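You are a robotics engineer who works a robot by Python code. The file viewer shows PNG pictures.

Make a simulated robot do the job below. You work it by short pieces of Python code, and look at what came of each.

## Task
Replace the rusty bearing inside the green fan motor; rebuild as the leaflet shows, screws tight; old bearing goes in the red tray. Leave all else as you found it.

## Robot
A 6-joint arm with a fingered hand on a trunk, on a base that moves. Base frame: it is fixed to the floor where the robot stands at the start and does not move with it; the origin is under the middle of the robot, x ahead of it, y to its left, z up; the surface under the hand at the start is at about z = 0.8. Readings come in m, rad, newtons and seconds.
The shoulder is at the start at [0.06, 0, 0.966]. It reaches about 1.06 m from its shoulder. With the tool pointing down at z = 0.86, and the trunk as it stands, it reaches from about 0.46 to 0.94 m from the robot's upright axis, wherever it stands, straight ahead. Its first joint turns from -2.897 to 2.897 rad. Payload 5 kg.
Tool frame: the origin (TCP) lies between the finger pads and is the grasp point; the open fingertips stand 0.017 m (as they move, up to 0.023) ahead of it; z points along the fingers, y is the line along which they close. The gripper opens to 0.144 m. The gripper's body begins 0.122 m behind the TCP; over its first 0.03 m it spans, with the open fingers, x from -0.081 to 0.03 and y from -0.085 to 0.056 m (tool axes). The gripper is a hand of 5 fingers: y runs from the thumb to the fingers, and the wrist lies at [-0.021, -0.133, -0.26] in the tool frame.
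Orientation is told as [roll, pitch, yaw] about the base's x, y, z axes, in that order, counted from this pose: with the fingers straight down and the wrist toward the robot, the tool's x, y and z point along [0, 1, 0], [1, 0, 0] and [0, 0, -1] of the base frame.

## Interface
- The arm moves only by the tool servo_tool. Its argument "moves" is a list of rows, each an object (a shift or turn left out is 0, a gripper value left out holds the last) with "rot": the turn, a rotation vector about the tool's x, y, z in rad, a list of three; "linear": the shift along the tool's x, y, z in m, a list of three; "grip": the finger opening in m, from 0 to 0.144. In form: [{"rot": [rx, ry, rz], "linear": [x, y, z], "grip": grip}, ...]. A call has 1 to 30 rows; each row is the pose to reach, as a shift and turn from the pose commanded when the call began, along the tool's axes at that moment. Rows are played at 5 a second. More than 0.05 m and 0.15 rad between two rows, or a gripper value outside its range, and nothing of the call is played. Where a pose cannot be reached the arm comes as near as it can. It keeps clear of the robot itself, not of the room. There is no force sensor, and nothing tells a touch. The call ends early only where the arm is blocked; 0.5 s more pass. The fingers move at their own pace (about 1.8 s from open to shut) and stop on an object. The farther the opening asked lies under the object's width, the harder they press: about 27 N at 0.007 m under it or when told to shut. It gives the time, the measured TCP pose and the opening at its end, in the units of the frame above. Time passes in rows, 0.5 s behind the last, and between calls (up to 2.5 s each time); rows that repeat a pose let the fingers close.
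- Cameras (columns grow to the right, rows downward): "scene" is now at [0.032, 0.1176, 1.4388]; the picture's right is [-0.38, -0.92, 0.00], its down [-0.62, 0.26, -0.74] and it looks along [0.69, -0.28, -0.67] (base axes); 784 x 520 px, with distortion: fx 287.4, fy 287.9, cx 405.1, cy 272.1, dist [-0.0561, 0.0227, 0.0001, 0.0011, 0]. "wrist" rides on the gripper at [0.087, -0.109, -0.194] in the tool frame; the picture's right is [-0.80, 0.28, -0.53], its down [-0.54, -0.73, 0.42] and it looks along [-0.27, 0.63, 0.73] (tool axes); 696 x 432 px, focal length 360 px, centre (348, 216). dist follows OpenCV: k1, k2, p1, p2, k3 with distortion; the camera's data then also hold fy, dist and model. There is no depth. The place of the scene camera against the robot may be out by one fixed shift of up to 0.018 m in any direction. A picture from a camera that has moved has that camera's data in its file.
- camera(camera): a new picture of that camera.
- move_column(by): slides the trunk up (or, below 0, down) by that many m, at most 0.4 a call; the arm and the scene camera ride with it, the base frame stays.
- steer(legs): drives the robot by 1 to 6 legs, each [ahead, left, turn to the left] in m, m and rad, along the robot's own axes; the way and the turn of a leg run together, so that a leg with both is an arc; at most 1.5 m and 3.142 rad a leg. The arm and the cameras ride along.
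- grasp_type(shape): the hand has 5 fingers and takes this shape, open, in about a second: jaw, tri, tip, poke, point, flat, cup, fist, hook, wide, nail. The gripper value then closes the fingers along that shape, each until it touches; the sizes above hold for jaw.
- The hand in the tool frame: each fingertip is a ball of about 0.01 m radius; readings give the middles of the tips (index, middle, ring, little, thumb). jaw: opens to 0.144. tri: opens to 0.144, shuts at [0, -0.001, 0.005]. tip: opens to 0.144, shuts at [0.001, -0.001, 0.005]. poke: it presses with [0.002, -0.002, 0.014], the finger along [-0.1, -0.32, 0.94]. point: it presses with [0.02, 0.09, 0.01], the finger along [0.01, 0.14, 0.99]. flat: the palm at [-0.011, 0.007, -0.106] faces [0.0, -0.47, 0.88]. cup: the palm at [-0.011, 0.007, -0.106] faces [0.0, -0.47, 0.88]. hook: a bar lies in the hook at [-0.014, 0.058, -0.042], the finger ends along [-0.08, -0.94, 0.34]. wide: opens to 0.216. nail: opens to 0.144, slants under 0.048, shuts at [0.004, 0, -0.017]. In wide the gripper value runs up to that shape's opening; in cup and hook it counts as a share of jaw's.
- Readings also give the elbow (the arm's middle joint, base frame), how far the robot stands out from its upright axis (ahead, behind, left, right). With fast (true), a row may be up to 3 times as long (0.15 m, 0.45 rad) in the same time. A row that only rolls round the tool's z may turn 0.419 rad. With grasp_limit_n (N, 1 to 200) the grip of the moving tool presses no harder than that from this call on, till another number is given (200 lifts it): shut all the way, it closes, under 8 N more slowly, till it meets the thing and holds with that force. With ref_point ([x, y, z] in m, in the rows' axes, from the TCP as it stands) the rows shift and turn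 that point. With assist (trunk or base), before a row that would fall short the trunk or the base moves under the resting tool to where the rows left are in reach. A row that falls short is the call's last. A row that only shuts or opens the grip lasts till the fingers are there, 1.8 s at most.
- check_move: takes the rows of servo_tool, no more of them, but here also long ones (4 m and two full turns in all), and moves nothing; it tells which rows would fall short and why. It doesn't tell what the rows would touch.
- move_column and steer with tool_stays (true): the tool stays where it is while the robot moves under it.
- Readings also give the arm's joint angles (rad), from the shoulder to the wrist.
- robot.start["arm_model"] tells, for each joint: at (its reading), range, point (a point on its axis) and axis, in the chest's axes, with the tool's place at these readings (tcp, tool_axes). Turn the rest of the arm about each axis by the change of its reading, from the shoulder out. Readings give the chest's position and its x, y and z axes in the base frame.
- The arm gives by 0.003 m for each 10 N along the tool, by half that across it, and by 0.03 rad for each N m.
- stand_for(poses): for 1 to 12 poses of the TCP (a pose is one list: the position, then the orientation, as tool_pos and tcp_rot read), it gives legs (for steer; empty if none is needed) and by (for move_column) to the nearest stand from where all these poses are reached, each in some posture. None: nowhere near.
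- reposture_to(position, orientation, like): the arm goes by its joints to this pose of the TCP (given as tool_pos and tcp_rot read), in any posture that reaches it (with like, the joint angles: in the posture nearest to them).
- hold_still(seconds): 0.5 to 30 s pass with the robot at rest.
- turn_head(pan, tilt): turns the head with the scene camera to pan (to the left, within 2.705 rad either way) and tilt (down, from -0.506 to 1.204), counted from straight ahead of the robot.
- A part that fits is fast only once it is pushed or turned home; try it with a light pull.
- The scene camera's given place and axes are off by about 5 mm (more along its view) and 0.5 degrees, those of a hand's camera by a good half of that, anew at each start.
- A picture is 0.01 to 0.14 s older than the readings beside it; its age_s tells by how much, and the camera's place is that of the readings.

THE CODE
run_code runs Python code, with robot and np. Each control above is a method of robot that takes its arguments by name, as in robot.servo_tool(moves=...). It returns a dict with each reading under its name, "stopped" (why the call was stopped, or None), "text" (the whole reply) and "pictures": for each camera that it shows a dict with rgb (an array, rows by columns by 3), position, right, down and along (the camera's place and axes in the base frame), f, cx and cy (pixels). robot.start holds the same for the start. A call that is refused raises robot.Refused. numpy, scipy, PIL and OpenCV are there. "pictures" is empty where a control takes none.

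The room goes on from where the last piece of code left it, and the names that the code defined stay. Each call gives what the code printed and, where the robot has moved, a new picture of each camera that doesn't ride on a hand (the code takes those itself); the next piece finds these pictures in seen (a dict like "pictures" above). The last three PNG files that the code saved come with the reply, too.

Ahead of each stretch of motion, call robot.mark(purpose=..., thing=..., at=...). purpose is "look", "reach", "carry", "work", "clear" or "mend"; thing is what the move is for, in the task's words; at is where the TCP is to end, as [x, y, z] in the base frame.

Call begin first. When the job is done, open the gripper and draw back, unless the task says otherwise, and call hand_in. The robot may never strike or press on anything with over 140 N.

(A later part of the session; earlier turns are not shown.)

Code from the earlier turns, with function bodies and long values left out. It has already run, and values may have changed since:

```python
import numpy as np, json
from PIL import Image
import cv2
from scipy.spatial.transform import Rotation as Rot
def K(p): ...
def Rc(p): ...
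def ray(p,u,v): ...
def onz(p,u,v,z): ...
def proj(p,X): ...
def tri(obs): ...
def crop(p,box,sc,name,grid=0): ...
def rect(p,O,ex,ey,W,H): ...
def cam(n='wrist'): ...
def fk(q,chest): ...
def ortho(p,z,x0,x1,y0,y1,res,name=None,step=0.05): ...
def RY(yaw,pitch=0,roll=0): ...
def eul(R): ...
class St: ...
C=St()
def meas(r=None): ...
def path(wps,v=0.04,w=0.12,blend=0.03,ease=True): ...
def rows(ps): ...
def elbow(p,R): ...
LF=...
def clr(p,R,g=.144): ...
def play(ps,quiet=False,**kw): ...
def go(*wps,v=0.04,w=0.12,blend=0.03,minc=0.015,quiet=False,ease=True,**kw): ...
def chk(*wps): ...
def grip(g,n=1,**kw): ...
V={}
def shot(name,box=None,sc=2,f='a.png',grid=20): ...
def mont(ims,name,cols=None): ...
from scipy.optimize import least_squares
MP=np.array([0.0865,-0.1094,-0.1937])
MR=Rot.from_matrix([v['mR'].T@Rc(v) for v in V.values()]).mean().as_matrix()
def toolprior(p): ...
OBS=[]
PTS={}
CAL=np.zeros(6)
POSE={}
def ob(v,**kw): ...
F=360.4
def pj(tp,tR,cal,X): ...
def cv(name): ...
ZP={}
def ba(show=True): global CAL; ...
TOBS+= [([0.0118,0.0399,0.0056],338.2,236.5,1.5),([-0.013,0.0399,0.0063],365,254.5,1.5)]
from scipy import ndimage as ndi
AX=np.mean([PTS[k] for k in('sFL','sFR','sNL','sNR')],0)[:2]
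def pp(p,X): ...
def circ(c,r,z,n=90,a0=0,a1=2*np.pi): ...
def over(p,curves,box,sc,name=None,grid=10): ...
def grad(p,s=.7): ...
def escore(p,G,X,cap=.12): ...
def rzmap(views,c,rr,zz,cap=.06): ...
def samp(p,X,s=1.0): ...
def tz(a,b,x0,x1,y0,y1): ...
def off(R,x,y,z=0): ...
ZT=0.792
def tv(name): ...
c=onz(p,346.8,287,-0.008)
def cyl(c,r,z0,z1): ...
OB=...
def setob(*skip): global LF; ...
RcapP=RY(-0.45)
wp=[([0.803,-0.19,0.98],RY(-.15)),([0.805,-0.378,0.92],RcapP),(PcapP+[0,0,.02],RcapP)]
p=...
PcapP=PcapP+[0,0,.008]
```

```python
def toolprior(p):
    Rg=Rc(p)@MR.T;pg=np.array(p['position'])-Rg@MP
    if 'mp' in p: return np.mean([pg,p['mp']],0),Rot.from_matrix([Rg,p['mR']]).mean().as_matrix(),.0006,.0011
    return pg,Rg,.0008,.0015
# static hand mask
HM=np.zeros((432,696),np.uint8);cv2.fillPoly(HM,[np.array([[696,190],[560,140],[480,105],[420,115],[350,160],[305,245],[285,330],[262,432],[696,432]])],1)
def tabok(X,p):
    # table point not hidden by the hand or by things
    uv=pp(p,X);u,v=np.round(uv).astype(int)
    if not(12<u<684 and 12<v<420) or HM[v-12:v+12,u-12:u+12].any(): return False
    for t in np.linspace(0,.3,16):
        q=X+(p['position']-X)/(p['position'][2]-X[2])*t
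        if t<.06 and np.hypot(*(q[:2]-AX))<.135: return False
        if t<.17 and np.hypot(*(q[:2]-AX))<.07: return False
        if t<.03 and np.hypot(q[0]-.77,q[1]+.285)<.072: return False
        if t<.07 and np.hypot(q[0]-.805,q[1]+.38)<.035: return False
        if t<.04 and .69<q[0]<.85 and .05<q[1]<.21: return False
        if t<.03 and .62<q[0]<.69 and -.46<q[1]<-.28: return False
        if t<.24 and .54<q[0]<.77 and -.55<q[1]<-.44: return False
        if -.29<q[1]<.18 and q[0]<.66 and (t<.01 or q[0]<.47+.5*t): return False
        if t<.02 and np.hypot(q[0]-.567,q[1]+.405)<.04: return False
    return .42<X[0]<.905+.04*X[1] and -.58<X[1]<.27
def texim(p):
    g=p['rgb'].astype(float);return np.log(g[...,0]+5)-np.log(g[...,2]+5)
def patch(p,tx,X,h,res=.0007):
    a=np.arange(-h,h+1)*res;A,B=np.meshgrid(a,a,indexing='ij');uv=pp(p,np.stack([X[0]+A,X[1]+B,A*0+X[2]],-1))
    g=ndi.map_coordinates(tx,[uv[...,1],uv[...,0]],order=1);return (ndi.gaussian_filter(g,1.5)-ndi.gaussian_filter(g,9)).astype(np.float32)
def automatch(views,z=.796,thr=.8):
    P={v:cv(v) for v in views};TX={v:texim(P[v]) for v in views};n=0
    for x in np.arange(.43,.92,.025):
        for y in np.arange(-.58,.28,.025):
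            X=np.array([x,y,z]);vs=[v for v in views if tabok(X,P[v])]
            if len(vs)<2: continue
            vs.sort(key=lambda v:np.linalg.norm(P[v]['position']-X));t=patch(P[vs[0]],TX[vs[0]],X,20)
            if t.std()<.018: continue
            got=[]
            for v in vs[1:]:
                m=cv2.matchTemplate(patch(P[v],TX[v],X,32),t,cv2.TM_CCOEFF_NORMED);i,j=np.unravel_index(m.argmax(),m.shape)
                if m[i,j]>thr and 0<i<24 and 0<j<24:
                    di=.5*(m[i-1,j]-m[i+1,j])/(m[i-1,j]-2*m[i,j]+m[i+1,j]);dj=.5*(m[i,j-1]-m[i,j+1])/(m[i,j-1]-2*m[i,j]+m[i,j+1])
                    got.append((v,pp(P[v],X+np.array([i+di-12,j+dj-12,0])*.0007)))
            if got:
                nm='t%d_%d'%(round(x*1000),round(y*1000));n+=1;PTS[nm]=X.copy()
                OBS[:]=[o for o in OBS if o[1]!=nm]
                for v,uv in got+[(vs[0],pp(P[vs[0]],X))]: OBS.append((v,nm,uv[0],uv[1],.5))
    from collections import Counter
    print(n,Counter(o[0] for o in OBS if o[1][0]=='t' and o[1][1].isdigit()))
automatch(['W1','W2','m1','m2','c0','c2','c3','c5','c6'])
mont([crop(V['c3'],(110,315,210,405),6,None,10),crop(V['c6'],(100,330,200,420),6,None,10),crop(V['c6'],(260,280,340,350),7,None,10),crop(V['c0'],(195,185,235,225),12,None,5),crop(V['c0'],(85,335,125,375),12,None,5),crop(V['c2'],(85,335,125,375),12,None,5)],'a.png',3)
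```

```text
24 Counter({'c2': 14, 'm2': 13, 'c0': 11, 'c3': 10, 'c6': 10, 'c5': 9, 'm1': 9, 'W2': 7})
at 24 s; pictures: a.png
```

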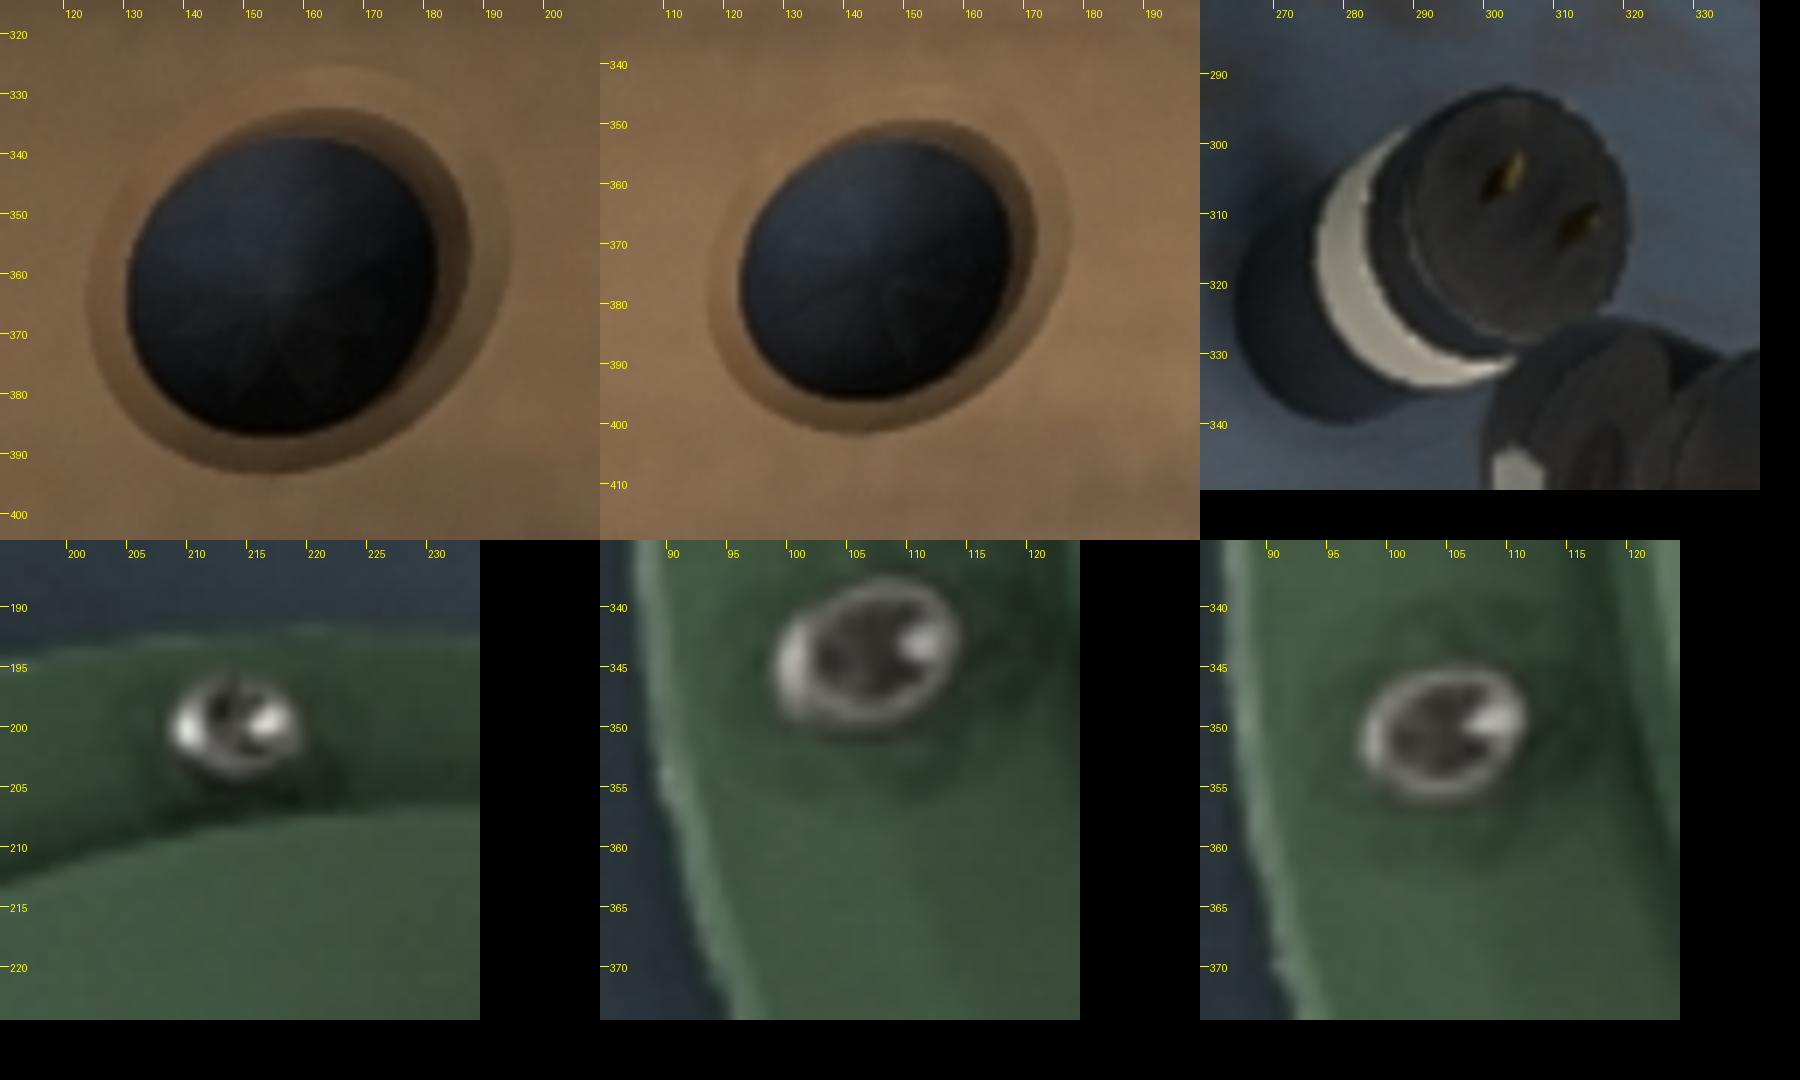

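```python
from scipy.sparse import lil_matrix
istab=lambda n:n[0]=='t' and n[1].isdigit()
FS=.01;EXTRA=[]
def ba(show=True):
    global CAL,F,ZT
    vs=sorted({o[0] for o in OBS});ns=sorted({o[1] for o in OBS});pr={v:toolprior(V[v]) for v in vs}
    for n in ns:
        if n not in PTS:
            oo=[(cv(o[0]),o[2],o[3]) for o in OBS if o[1]==n]
            PTS[n]=onz(*oo[0],ZP[n][0]) if n in ZP else (tri(oo)[0] if len(oo)>1 else onz(*oo[0],.83))
    nv=len(vs);P0=np.array([PTS[n] for n in ns]);x0=np.r_[CAL,F/360.4-1,ZT,np.zeros(6*nv),P0.ravel()]
    vi=np.array([vs.index(o[0]) for o in OBS]);ni=np.array([ns.index(o[1]) for o in OBS]);UV=np.array([o[2:4] for o in OBS]);SG=np.array([o[4] for o in OBS])
    tp0=np.array([pr[v][0] for v in vs]);tR0=np.array([pr[v][1] for v in vs]);sg=np.array([[pr[v][2]]*3+[pr[v][3]]*3 for v in vs]);tb=np.array([istab(n) for n in ns])
    def un(x):
        d=x[8:8+6*nv].reshape(-1,6);return x[:6],d,tp0+d[:,:3],Rot.from_rotvec(d[:,3:]).as_matrix()@tR0,x[8+6*nv:].reshape(-1,3)
    def rp(x):
        cal,d,tp,tR,P=un(x);Rm=MR@Rot.from_rotvec(cal[3:]).as_matrix();f=360.4*(1+x[6])
        c=(np.einsum('nij,ni->nj',tR[vi],P[ni]-tp[vi])-MP-cal[:3])@Rm
        return c[:,:2]/c[:,2:]*f+[347.5,215.5]-UV,Rm,f
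    def fn(x):
        cal,d,tp,tR,P=un(x);e,Rm,f=rp(x);e=e/SG[:,None];e=e/(1+(e/2.5)**2)**.25
        E=[cal[:3]/.003,cal[3:]/.005,[x[6]/FS],(d/sg).ravel(),e.ravel(),(P[tb,2]-x[7])/.0003,(P-P0).ravel()/.5]
        for X,u,v,s in TOBS:
            c=(np.array(X)-MP-cal[:3])@Rm;E.append((c[:2]/c[2]*f+[347.5,215.5]-[u,v])/s)
        for n,(z,s) in ZP.items():
            if n in ns: E.append([(P[ns.index(n),2]-z)/s])
        for g in EXTRA: E.append(np.atleast_1d(g(dict(zip(ns,P)),x[7])))
        return np.concatenate(E)
    sol=least_squares(fn,x0,x_scale=.001,max_nfev=15);x=sol.x;CAL,d,tp,tR,P=un(x);F=360.4*(1+x[6]);ZT=x[7]
    POSE.update({v:(tp[i],tR[i]) for i,v in enumerate(vs)});PTS.update(dict(zip(ns,P)))
    sd=np.sqrt(np.diag(np.linalg.inv(sol.jac.T@sol.jac)));e=rp(x)[0]
    print('cal',(CAL*1000).round(1),'sd',(sd[:6]*1000).round(1),'F',round(F,1),round(sd[6]*360,1),'ZT',round(ZT,4),round(sd[7],4),'chi2',round(2*sol.cost,1),'dof',len(sol.fun)-len(x0)-3*len(ns))
    for i,n in enumerate(ns):
        if (show is True and not istab(n)) or (show is not True and n in show): print(n,P[i],(sd[8+6*nv+3*i:][:3]*1000).round(1),[(OBS[k][0],e[k].round(1).tolist()) for k in np.where(ni==i)[0] if np.abs(e[k]).max()>.9])
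def poses(*vs):
    for v in vs or POSE:
        p=V[v]
        if 'cp' in p: print(v,'fit-cmd',((POSE[v][0]-p['cp'])*1000).round(1),(Rot.from_matrix(POSE[v][1]@p['cR'].T).as_rotvec()*1000).round(1),'meas-cmd',((p['mp']-p['cp'])*1000).round(1))
ob('c3',ring=(159.3,359.3,.8));ob('c6',ring=(147.6,372.5,.8),capP=(305.3,310,.6));ob('c5',capP=(346.7,287.2,.6))
ob('c0',sFL=(214.2,199.5),sNL=(107.5,343.5),shaft=(296.2,263.7),cap=(346.7,286,.6));ob('c2',sNL=(105,350.3),sFL=(205,214.5),shaft=(276.8,279))
ba();poses()
```

```text
cal [-1.9 -0.7 -1.3 -0.3 -1.   0.8] sd [1.1 1.6 2.  2.2 2.2 2.2] F 359.4 1.8 ZT 0.7982 0.0028 chi2 169.8 dof 158
bear [ 0.5599 -0.402   0.83  ] [130.6  69.3 477.6] []
cap [ 0.7989 -0.1286  0.9535] [1.6 1.3 2.4] []
capP [ 0.8049 -0.3836  0.8453] [1.7 2.9 4.8] []
h1 [ 0.6515 -0.3246  0.8298] [204.    1.5 456.5] []
h2 [ 0.6525 -0.3546  0.8244] [2.6 1.5 4.5] []
h3 [ 0.6509 -0.3843  0.8255] [2.7 1.6 4.7] []
h4 [ 0.6475 -0.4132  0.83  ] [198.8  75.3 452.6] []
red [ 0.8621 -0.6     0.8307] [300.3 184.6 354.6] []
redhole [ 0.7209 -0.5106  0.8303] [239.6 145.3 414.1] []
ring [ 0.7678 -0.2841  0.8175] [1.2 1.3 2.9] []
sFL [ 0.8723 -0.0297  0.8432] [1.8 1.2 2.8] []
sFR [ 0.8667 -0.1671  0.8424] [2.1 1.3 3.1] []
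sNL [ 0.7354 -0.0242  0.8428] [1.5 1.2 2.6] []
sNR [ 0.7297 -0.1614  0.8426] [1.5 1.2 2.5] []
shaft [ 0.801  -0.0957  0.9424] [1.6 1.2 2.3] []
yel [ 0.7057 -0.5739  0.8305] [222.8 190.7 405. ] []
yelhole [ 0.6287 -0.5066  0.8303] [178.5 151.6 441.8] []
m1 fit-cmd [-0.2 -0.4 -0.9] [-3.9  5.7  2. ] meas-cmd [ 0.8  0.6 -0.7]
m2 fit-cmd [-0.2 -0.8  0.7] [-0.4 -0.3  1.8] meas-cmd [ 0.4 -0.2  0.9]
c0 fit-cmd [-0.2 -0.4  1.8] [ 0.7 -0.2  2.9] meas-cmd [-0.1 -0.5  1.5]
c2 fit-cmd [-0.4 -0.4 -0.9] [-1.3 -1.   1.6] meas-cmd [-0.5 -0.9 -1.1]
c3 fit-cmd [-1.6 -2.6  0.2] [ 2.  -0.1  3. ] meas-cmd [-0.2 -3.4  1.2]
c5 fit-cmd [-0.2 -3.2  0.5] [ 1.5 -1.2  2.3] meas-cmd [-0.4 -3.2  0.5]
c6 fit-cmd [ 0.2 -2.7  1.5] [ 0.9 -1.2  2.3] meas-cmd [ 0.4 -2.2  1.1]
at 24 s; pictures: none, as the robot has not moved
```

```python
EXTRA.append(lambda P,zt:(zt-.799)/.0015)
ba(['shaft','cap','ring','capP','sFL','sFR','sNL','sNR'])
AX=np.mean([PTS[k] for k in('sFL','sFR','sNL','sNR')],0)[:2];CU=PTS['cap'][:2];print(AX,CU)
cs=[circ(AX,.012,.917,40),circ(AX,.012,.900,40),circ(CU,.0178,.916,50),circ(CU,.0178,.900,50),circ(AX,.0268,.880,60),circ(AX,.0268,.867,60)]
mont([over(cv('c2'),cs,(200,255,330,350),7),over(cv('W2'),cs,(95,35,170,105),10),over(cv('W1'),cs,(255,80,325,140),12),over(cv('c0'),cs,(200,230,340,340),6.5)],'a.png',2)
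```

```text
cal [-1.9 -0.9 -1.5 -0.1 -1.1  0.8] sd [1.1 1.5 1.7 2.  2.2 2.2] F 359.5 1.8 ZT 0.7988 0.0013 chi2 169.9 dof 159
cap [ 0.7987 -0.1285  0.9539] [1.4 1.1 1.9] []
capP [ 0.8048 -0.3834  0.8457] [1.6 2.8 4.4] []
ring [ 0.7677 -0.284   0.818 ] [1.1 1.2 2.3] []
sFL [ 0.8721 -0.0296  0.8436] [1.6 1.2 2.1] []
sFR [ 0.8665 -0.167   0.8428] [2.  1.2 2.5] []
sNL [ 0.7353 -0.0241  0.8432] [1.4 1.1 1.9] []
sNR [ 0.7296 -0.1613  0.8429] [1.4 1.1 2. ] []
shaft [ 0.8008 -0.0956  0.9428] [1.4 1.1 1.7] []
[ 0.8009 -0.0955] [ 0.7987 -0.1285]
at 24 s; pictures: a.png
```

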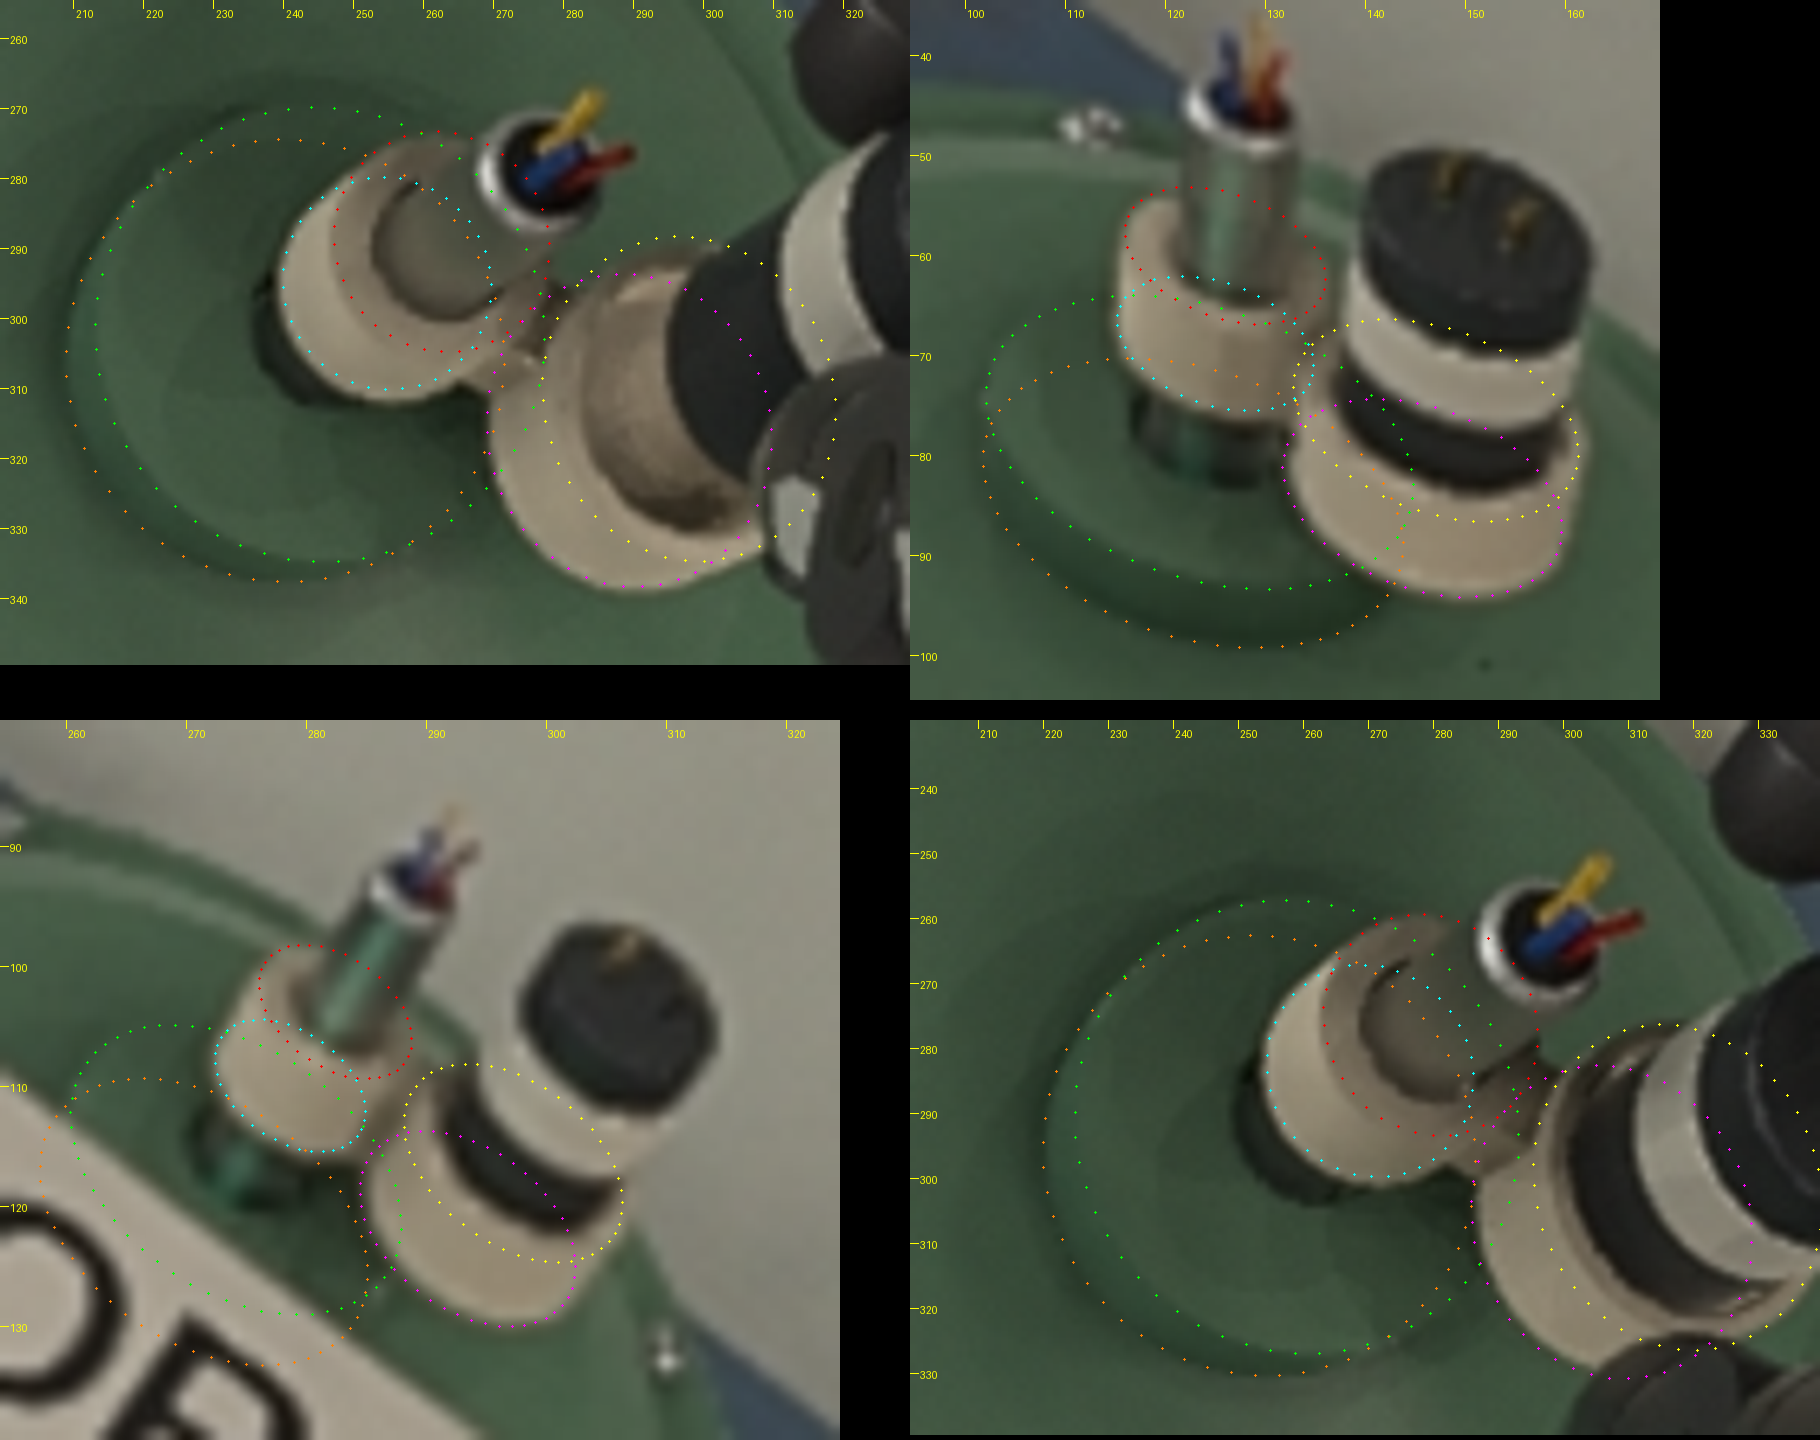

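```python
def clr(p,R,g=.144):
    wv,el,D=elbow(p,R);g=max(g,.02)
    sp=[(el+(wv-el)*t,.055) for t in np.linspace(0,1,12)]
    for q,rad in [([-0.021,-0.09,-0.203],.045),([-0.02,-0.04,-0.14],.048),([0.087,-0.109,-0.194],.03),([0,-0.055,-0.1],.03),([0,-g/2-.018,-0.04],.018),([0,-g/2-.011,0.003],.012),([0,g/2+.011,0.005],.012),([-0.06,0.035,-0.1],.025),([0.01,0.035,-0.1],.025),([0,.03+g*.35,-0.05],.022)]: sp.append((p+R@np.array(q),rad))
    return min(np.linalg.norm(LF-c,axis=1).min()-rad for c,rad in sp)
Rh=RY(0.22);Ph=np.r_[AX,0.915]+off(Rh,0.0003,0.0005)
robot.mark(purpose='reach',thing='capacitor holder',at=Ph.tolist())
wp=[([0.803,-0.27,0.985],RY(-.1),0.042),(Ph+[0,0,.085],Rh),(Ph+[0,0,.05],Rh)]
chk(*wp,(Ph,Rh))
go(*wp,blend=.02);p=shot('h0',f=None)
over(cv('h0'),[circ(AX,.0125,.917,40),circ(AX,.0064,.9428,20),circ(CU,.0178,.917,50)],(180,180,420,400),5,'a.png');
```

```text
clear 0.065 every row is in reach
fingertips at the last pose, as now bent (base frame): [[0.833, -0.077, 0.91], [0.838, -0.1, 0.911], [0.799, -0.132, 0.995], [0.802, -0.148, 1.004], [0.765, -0.104, 0.912]]
t 26.9 pos [ 0.8014 -0.0947  0.9651] rot [-0.003, 0.004, 0.222] w 0.041 err mm [0.1 0.4 0.1] mrad [-3.8  3.2  2. ]
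at 27 s; pictures: scene, a.png
```

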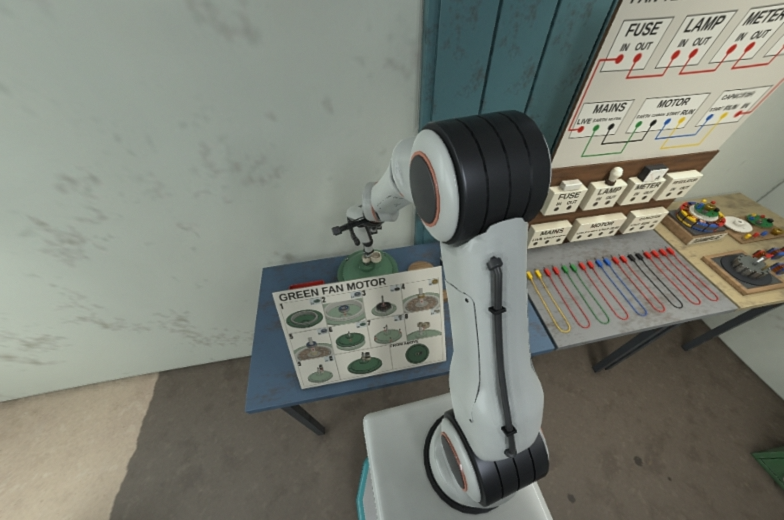

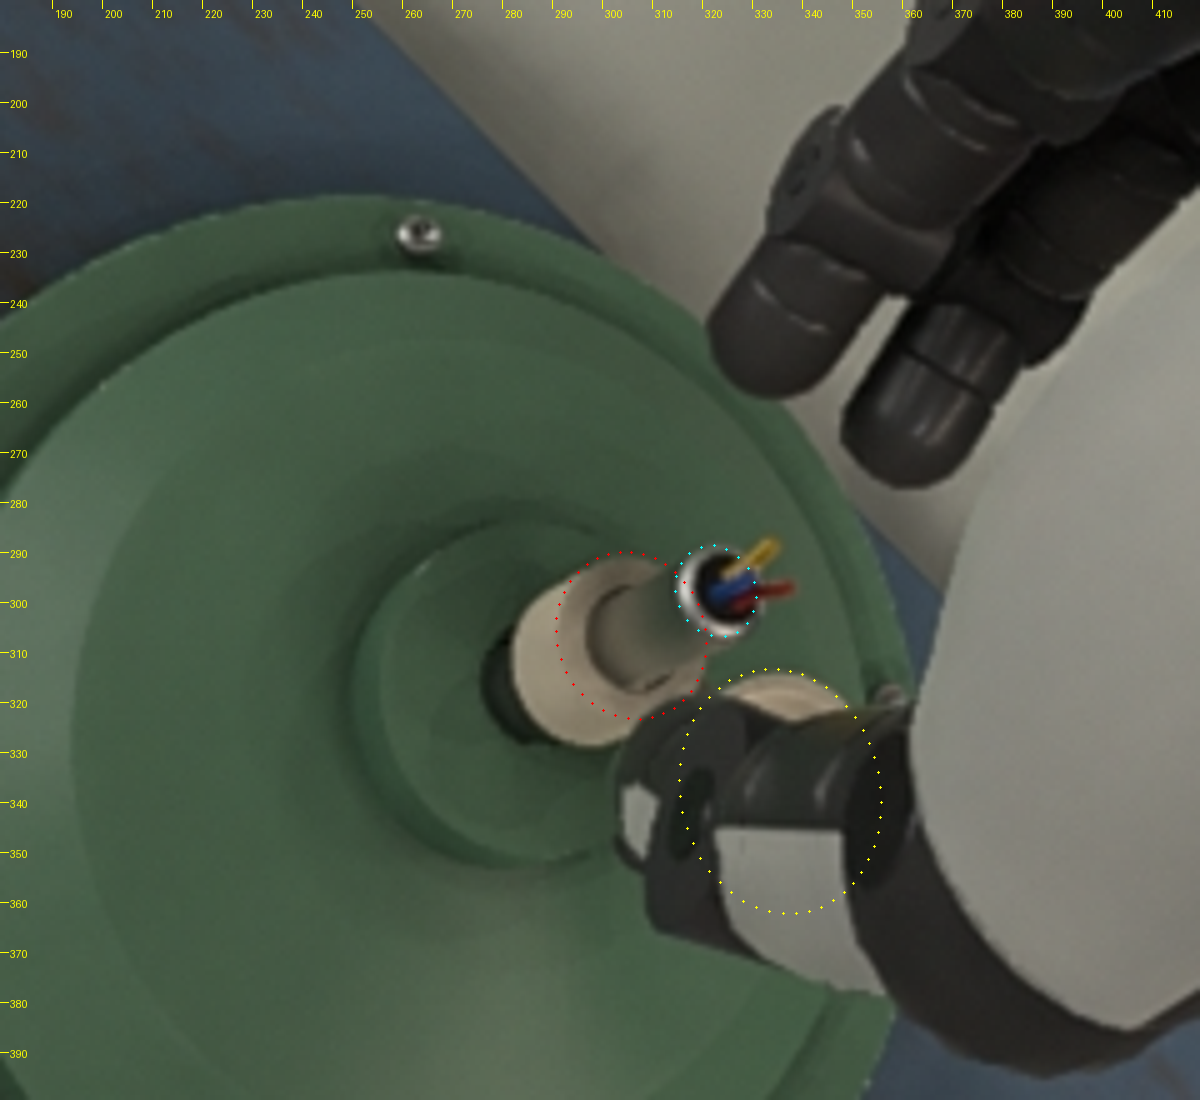

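```python
go((Ph,Rh),v=.02);shot('h1',(270,220,420,370),5,'a.png')
r=grip(0.0,grasp_limit_n=15);print(r['fingertips']);shot('h2',(270,220,420,370),5,'b.png')
robot.mark(purpose='carry',thing='capacitor holder',at=[0.87,-0.24,0.817])
r=go((Ph+[0,0,.02],Rh),v=.007);print(r['fingertips']);shot('h3',(270,220,420,370),5,'c.png');
```

```text
t 28.7 pos [ 0.8013 -0.0946  0.916 ] rot [-0.001, 0.002, 0.22] w 0.041 err mm [0.  0.5 1. ] mrad [-1.4  1.7  0. ] 
t 30.4 pos [ 0.8013 -0.0946  0.9159] rot [-0.001, 0.002, 0.222] w 0.0139 err mm [0.  0.5 0.9] mrad [-1.4  1.7  2. ] 
[[0.0126, 0.0133, 0.0062], [-0.0122, 0.015, 0.0058], [-0.0355, -0.0097, -0.0793], [-0.0509, -0.0106, -0.0901], [0.0004, -0.0223, 0.0042]]
t 32.0 pos [ 0.8005 -0.0949  0.9357] rot [-0.001, 0.002, 0.222] w 0.012 err mm [-0.8  0.2  0.7] mrad [-1.4  1.7  2. ] 
[[0.0125, 0.013, 0.0048], [-0.0122, 0.015, 0.0058], [-0.0355, -0.0073, -0.0935], [-0.0515, -0.0075, -0.0994], [0.0, -0.0207, 0.0041]]
at 32 s; pictures: scene, a.png, b.png, c.png
```

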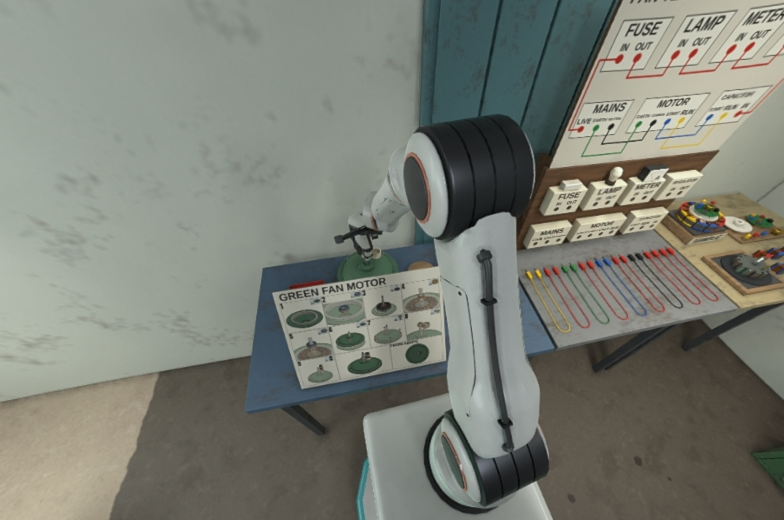

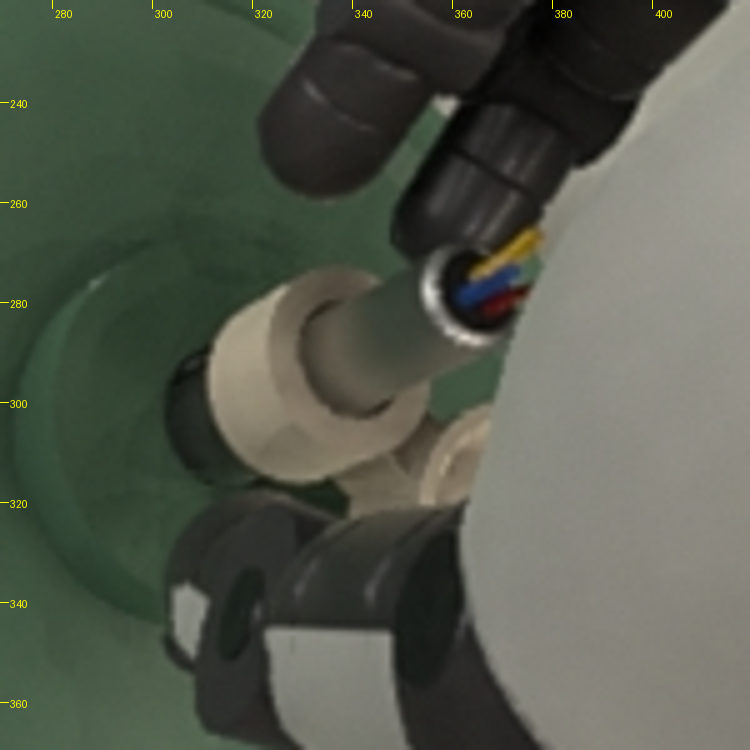

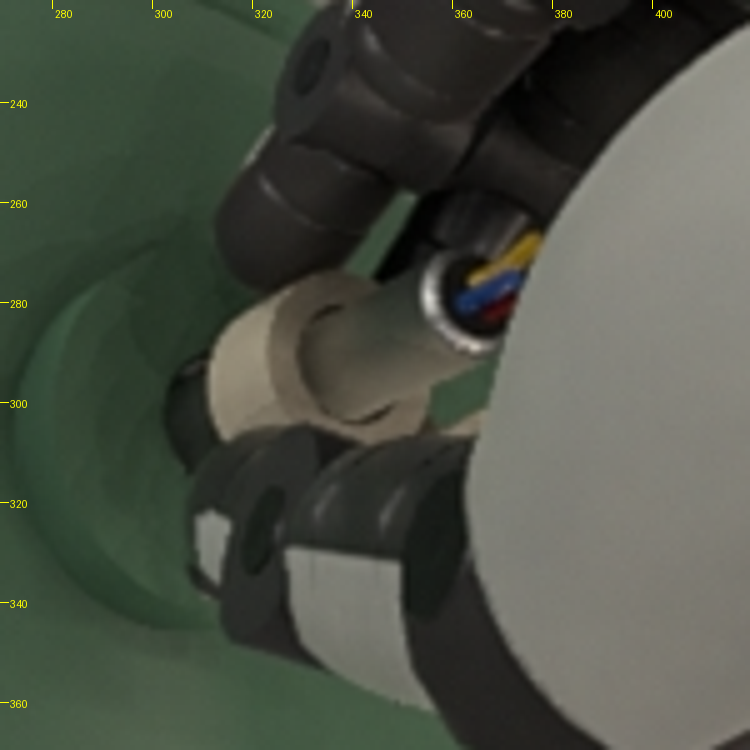

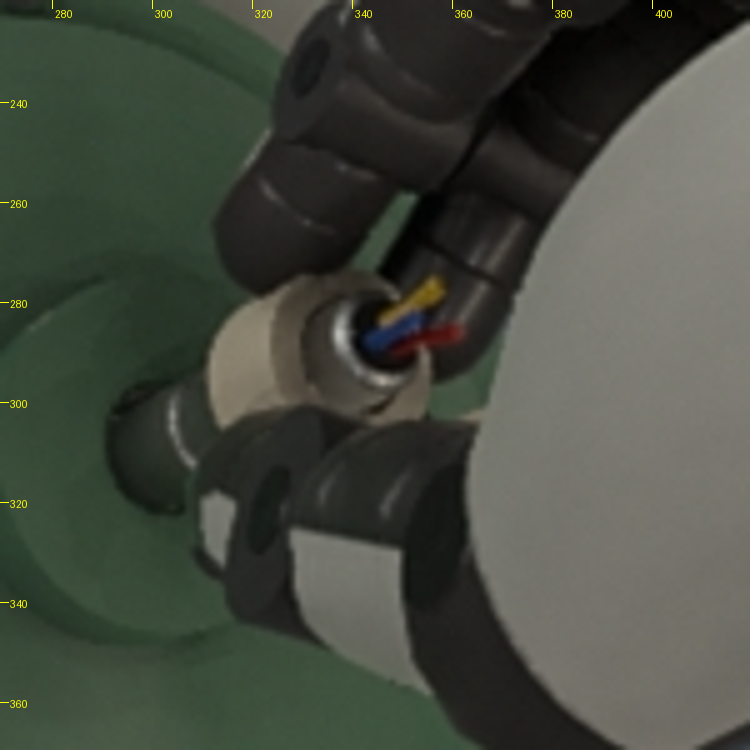

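```python
RhP=RY(0.22);PhP=np.array([0.868,-0.243,0.8165])
wp=[(Ph+[0,0,.08],Rh),([0.85,-0.2,0.985],RhP),(PhP+[0,0,.08],RhP),(PhP+[0,0,.018],RhP)]
chk(*wp,(PhP,RhP))
go((Ph+[0,0,.072],Rh),v=.02,ease=False);shot('h4',(200,200,420,400),4,'a.png')
go(*wp[1:]);shot('h5',f='b.png');
```

```text
clear 0.008 every row is in reach
fingertips at the last pose, as now bent (base frame): [[0.878, -0.229, 0.812], [0.885, -0.252, 0.811], [0.869, -0.28, 0.91], [0.872, -0.296, 0.917], [0.847, -0.248, 0.813]]
t 33.1 pos [ 0.8014 -0.0962  0.9867] rot [-0.001, 0.002, 0.22] w 0.0121 err mm [ 0.1 -1.1 -0.3] mrad [-1.4  1.7  0. ] 
Traceback (most recent call last):
  File "code25", line 5, in <module>
    go(*wp[1:]);shot('h5',f='b.png');
    ~~^^^^^^^^^
  File "code10", line 57, in go
    if c<minc: raise RuntimeError('leaflet clearance %.3f'%c)
               ^^^^^^^^^^^^^^^^^^^^^^^^^^^^^^^^^^^^^^^^^^^^^^
RuntimeError: leaflet clearance 0.008
at 33 s; pictures: scene, a.png
```

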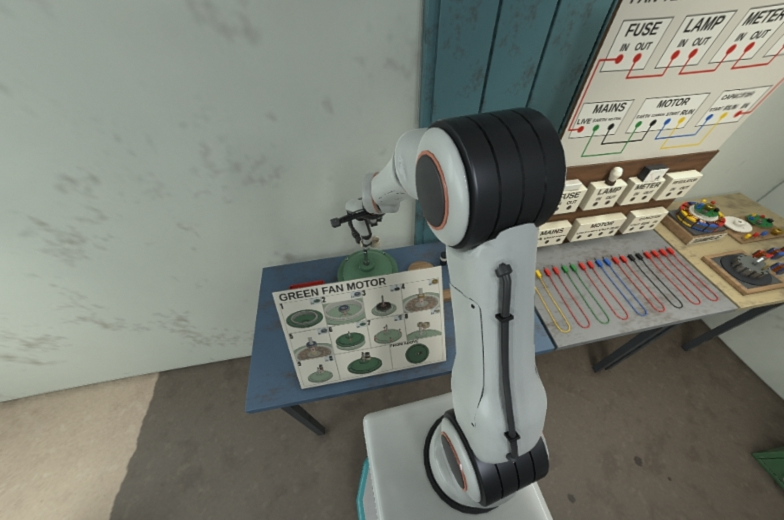

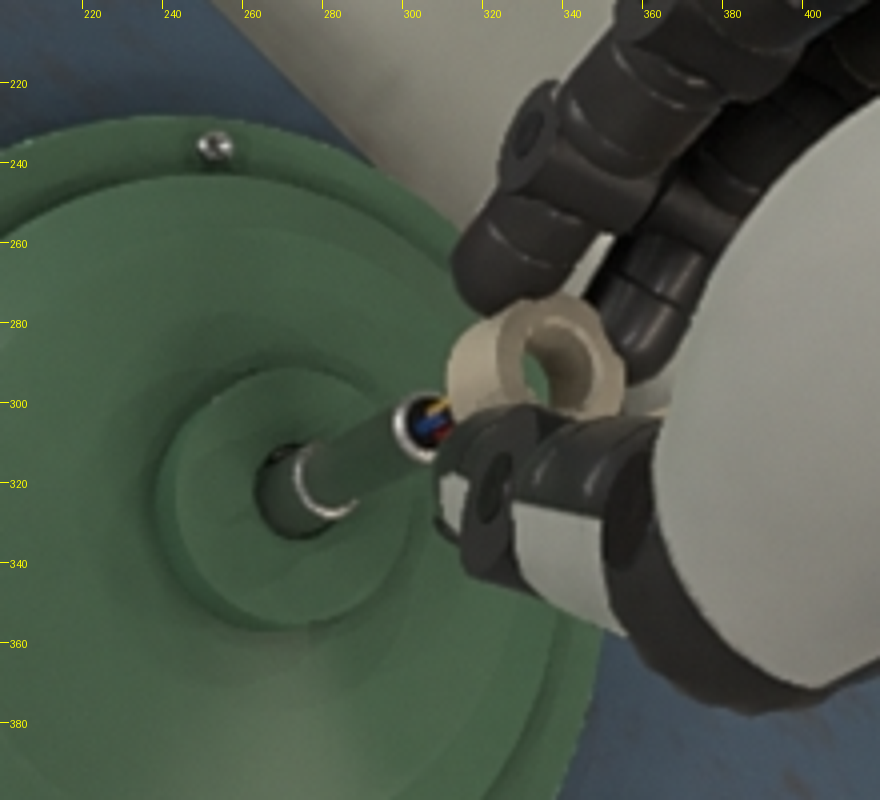

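```python
def wallx(a,b,y0,y1,z0,z1,gray=False):
    Y,Z=np.meshgrid(np.arange(y0,y1,.001),np.arange(z0,z1,.001));o=[];xs=np.arange(.92,1.03,.001)
    for x in xs:
        P=np.stack([x+.0405*(Y+.1),Y,Z],-1);ims=[]
        for v in(a,b):
            p=cv(v);uv=pp(p,P);g=np.log(p['rgb'].astype(float).mean(-1)+5) if gray else texim(p);A=ndi.map_coordinates(ndi.gaussian_filter(g,1),[uv[...,1],uv[...,0]],order=1,mode='nearest');ims.append(A-ndi.gaussian_filter(A,15))
        o.append(np.corrcoef(ims[0].ravel(),ims[1].ravel())[0,1])
    print(a,b,xs[np.argmax(o)].round(4),np.round(max(o),2))
wallx('c6','W2',-.45,-.33,.82,.92);wallx('c3','W2',-.45,-.33,.82,.92,True);wallx('c6','W2',-.33,-.28,.82,.92,True);wallx('m1','m2',-.05,.1,.84,.95,True);wallx('m1','h0',-.05,.1,.84,.95,True)
```

```text
c6 W2 0.936 0.29
c3 W2 0.943 0.79
c6 W2 0.99 0.88
m1 m2 0.92 0.89
m1 h0 0.92 0.77
at 33 s; pictures: none, as the robot has not moved
```

```python
def wallim(p,x,y0,y1,z0,z1,res=.001):
    Y,Z=np.meshgrid(np.arange(y1,y0,-res),np.arange(z1,z0,-res));P=np.stack([x+.0405*(Y+.1),Y,Z],-1);uv=pp(p,P).astype(np.float32)
    return cv2.remap(p['rgb'],uv[...,0],uv[...,1],cv2.INTER_CUBIC)
ims=[np.vstack([wallim(cv(v),x,-.6,.15,.78,1.0) for v in('W1','W2','c6','m1','h4')]) for x in(.945,.975)]
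Image.fromarray(np.clip(np.hstack(ims)*1.5,0,255).astype(np.uint8)).save('a.png')
```

```text
at 33 s; pictures: a.png
```

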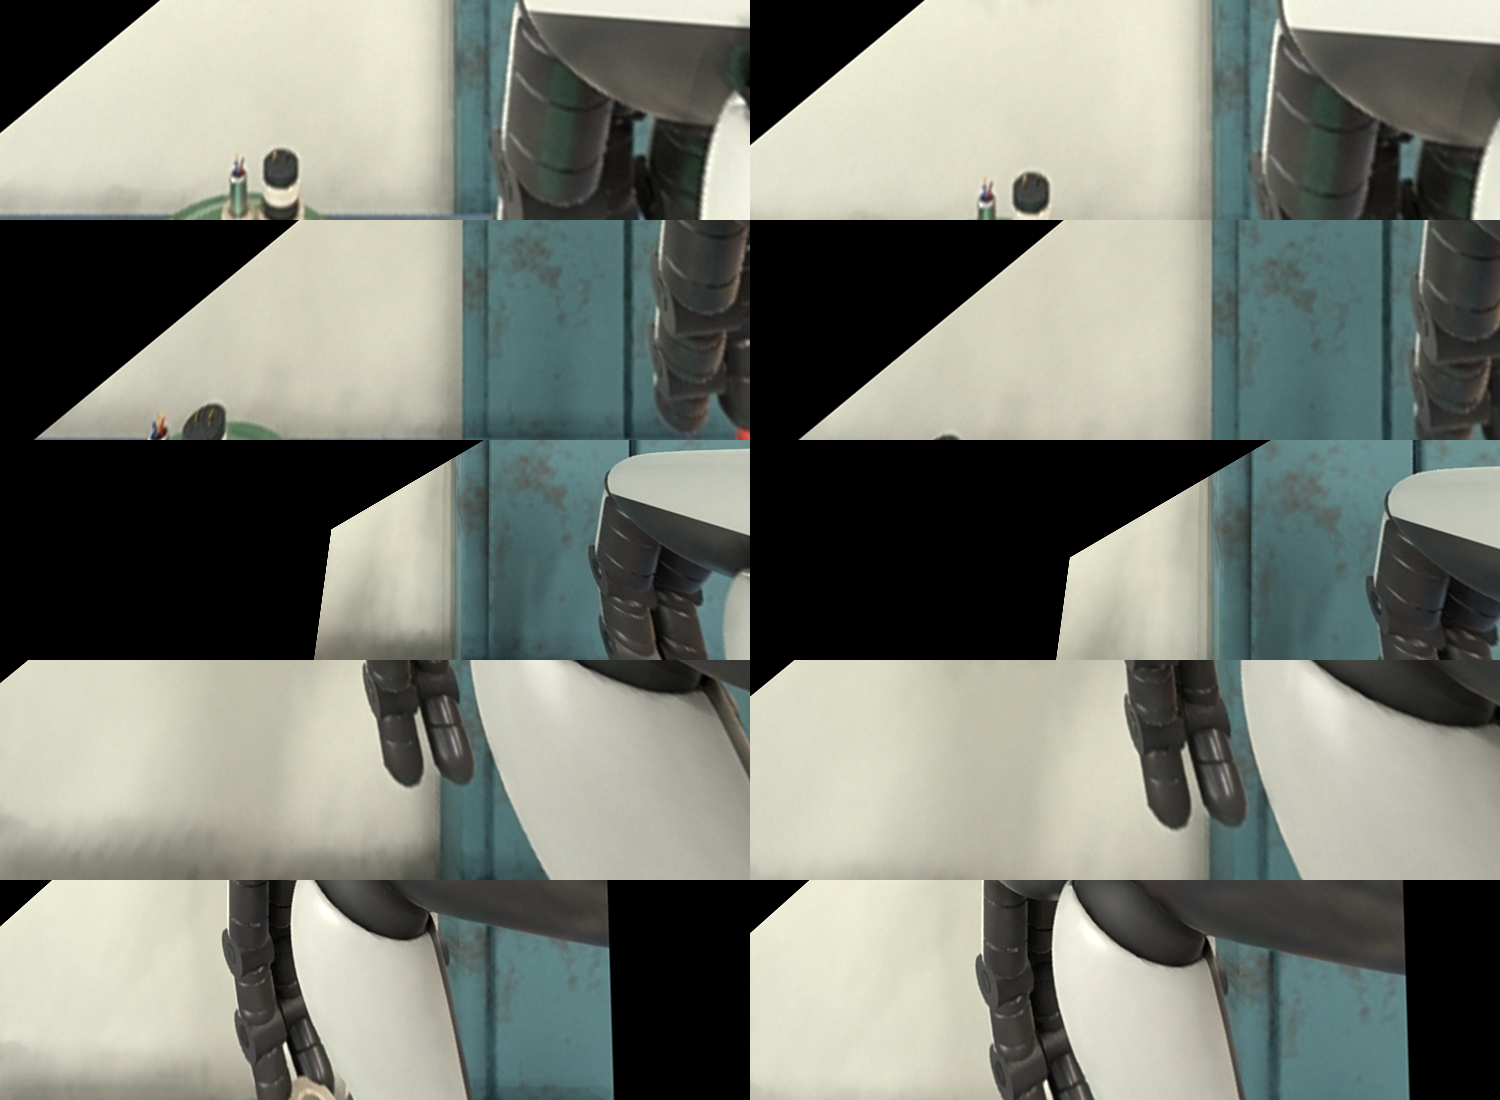

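```python
OB['wall']=np.array([[(.975 if y>-.305 else .943)+.04*(y+.1),y,z] for y in np.arange(-.605,.35,.015) for z in np.arange(.8,1.35,.02)]);setob()
RhP=RY(0.15);PhP=np.array([0.858,-0.228,0.817])
wp=[([0.845,-0.2,0.985],RhP),(PhP+[0,0,.09],RhP),(PhP+[0,0,.015],RhP)]
chk(*wp,(PhP,RhP))
go(*wp);shot('h5',f='a.png')
go((PhP,RhP),v=.005);shot('h6',(270,220,420,370),5,'b.png');
```

```text
clear 0.025 every row is in reach
fingertips at the last pose, as now bent (base frame): [[0.869, -0.215, 0.813], [0.874, -0.238, 0.812], [0.856, -0.265, 0.911], [0.859, -0.281, 0.918], [0.837, -0.231, 0.814]]
t 35.8 pos [ 0.8572 -0.2265  0.8342] rot [-0.002, 0.001, 0.154] w 0.0126 err mm [-0.8  1.5  2.2] mrad [-2.1  0.7  4. ] 
t 37.1 pos [ 0.8589 -0.2269  0.8176] rot [-0.002, 0.001, 0.154] w 0.0126 err mm [0.9 1.1 0.6] mrad [-2.1  0.7  4. ]
at 37 s; pictures: scene, a.png, b.png
```

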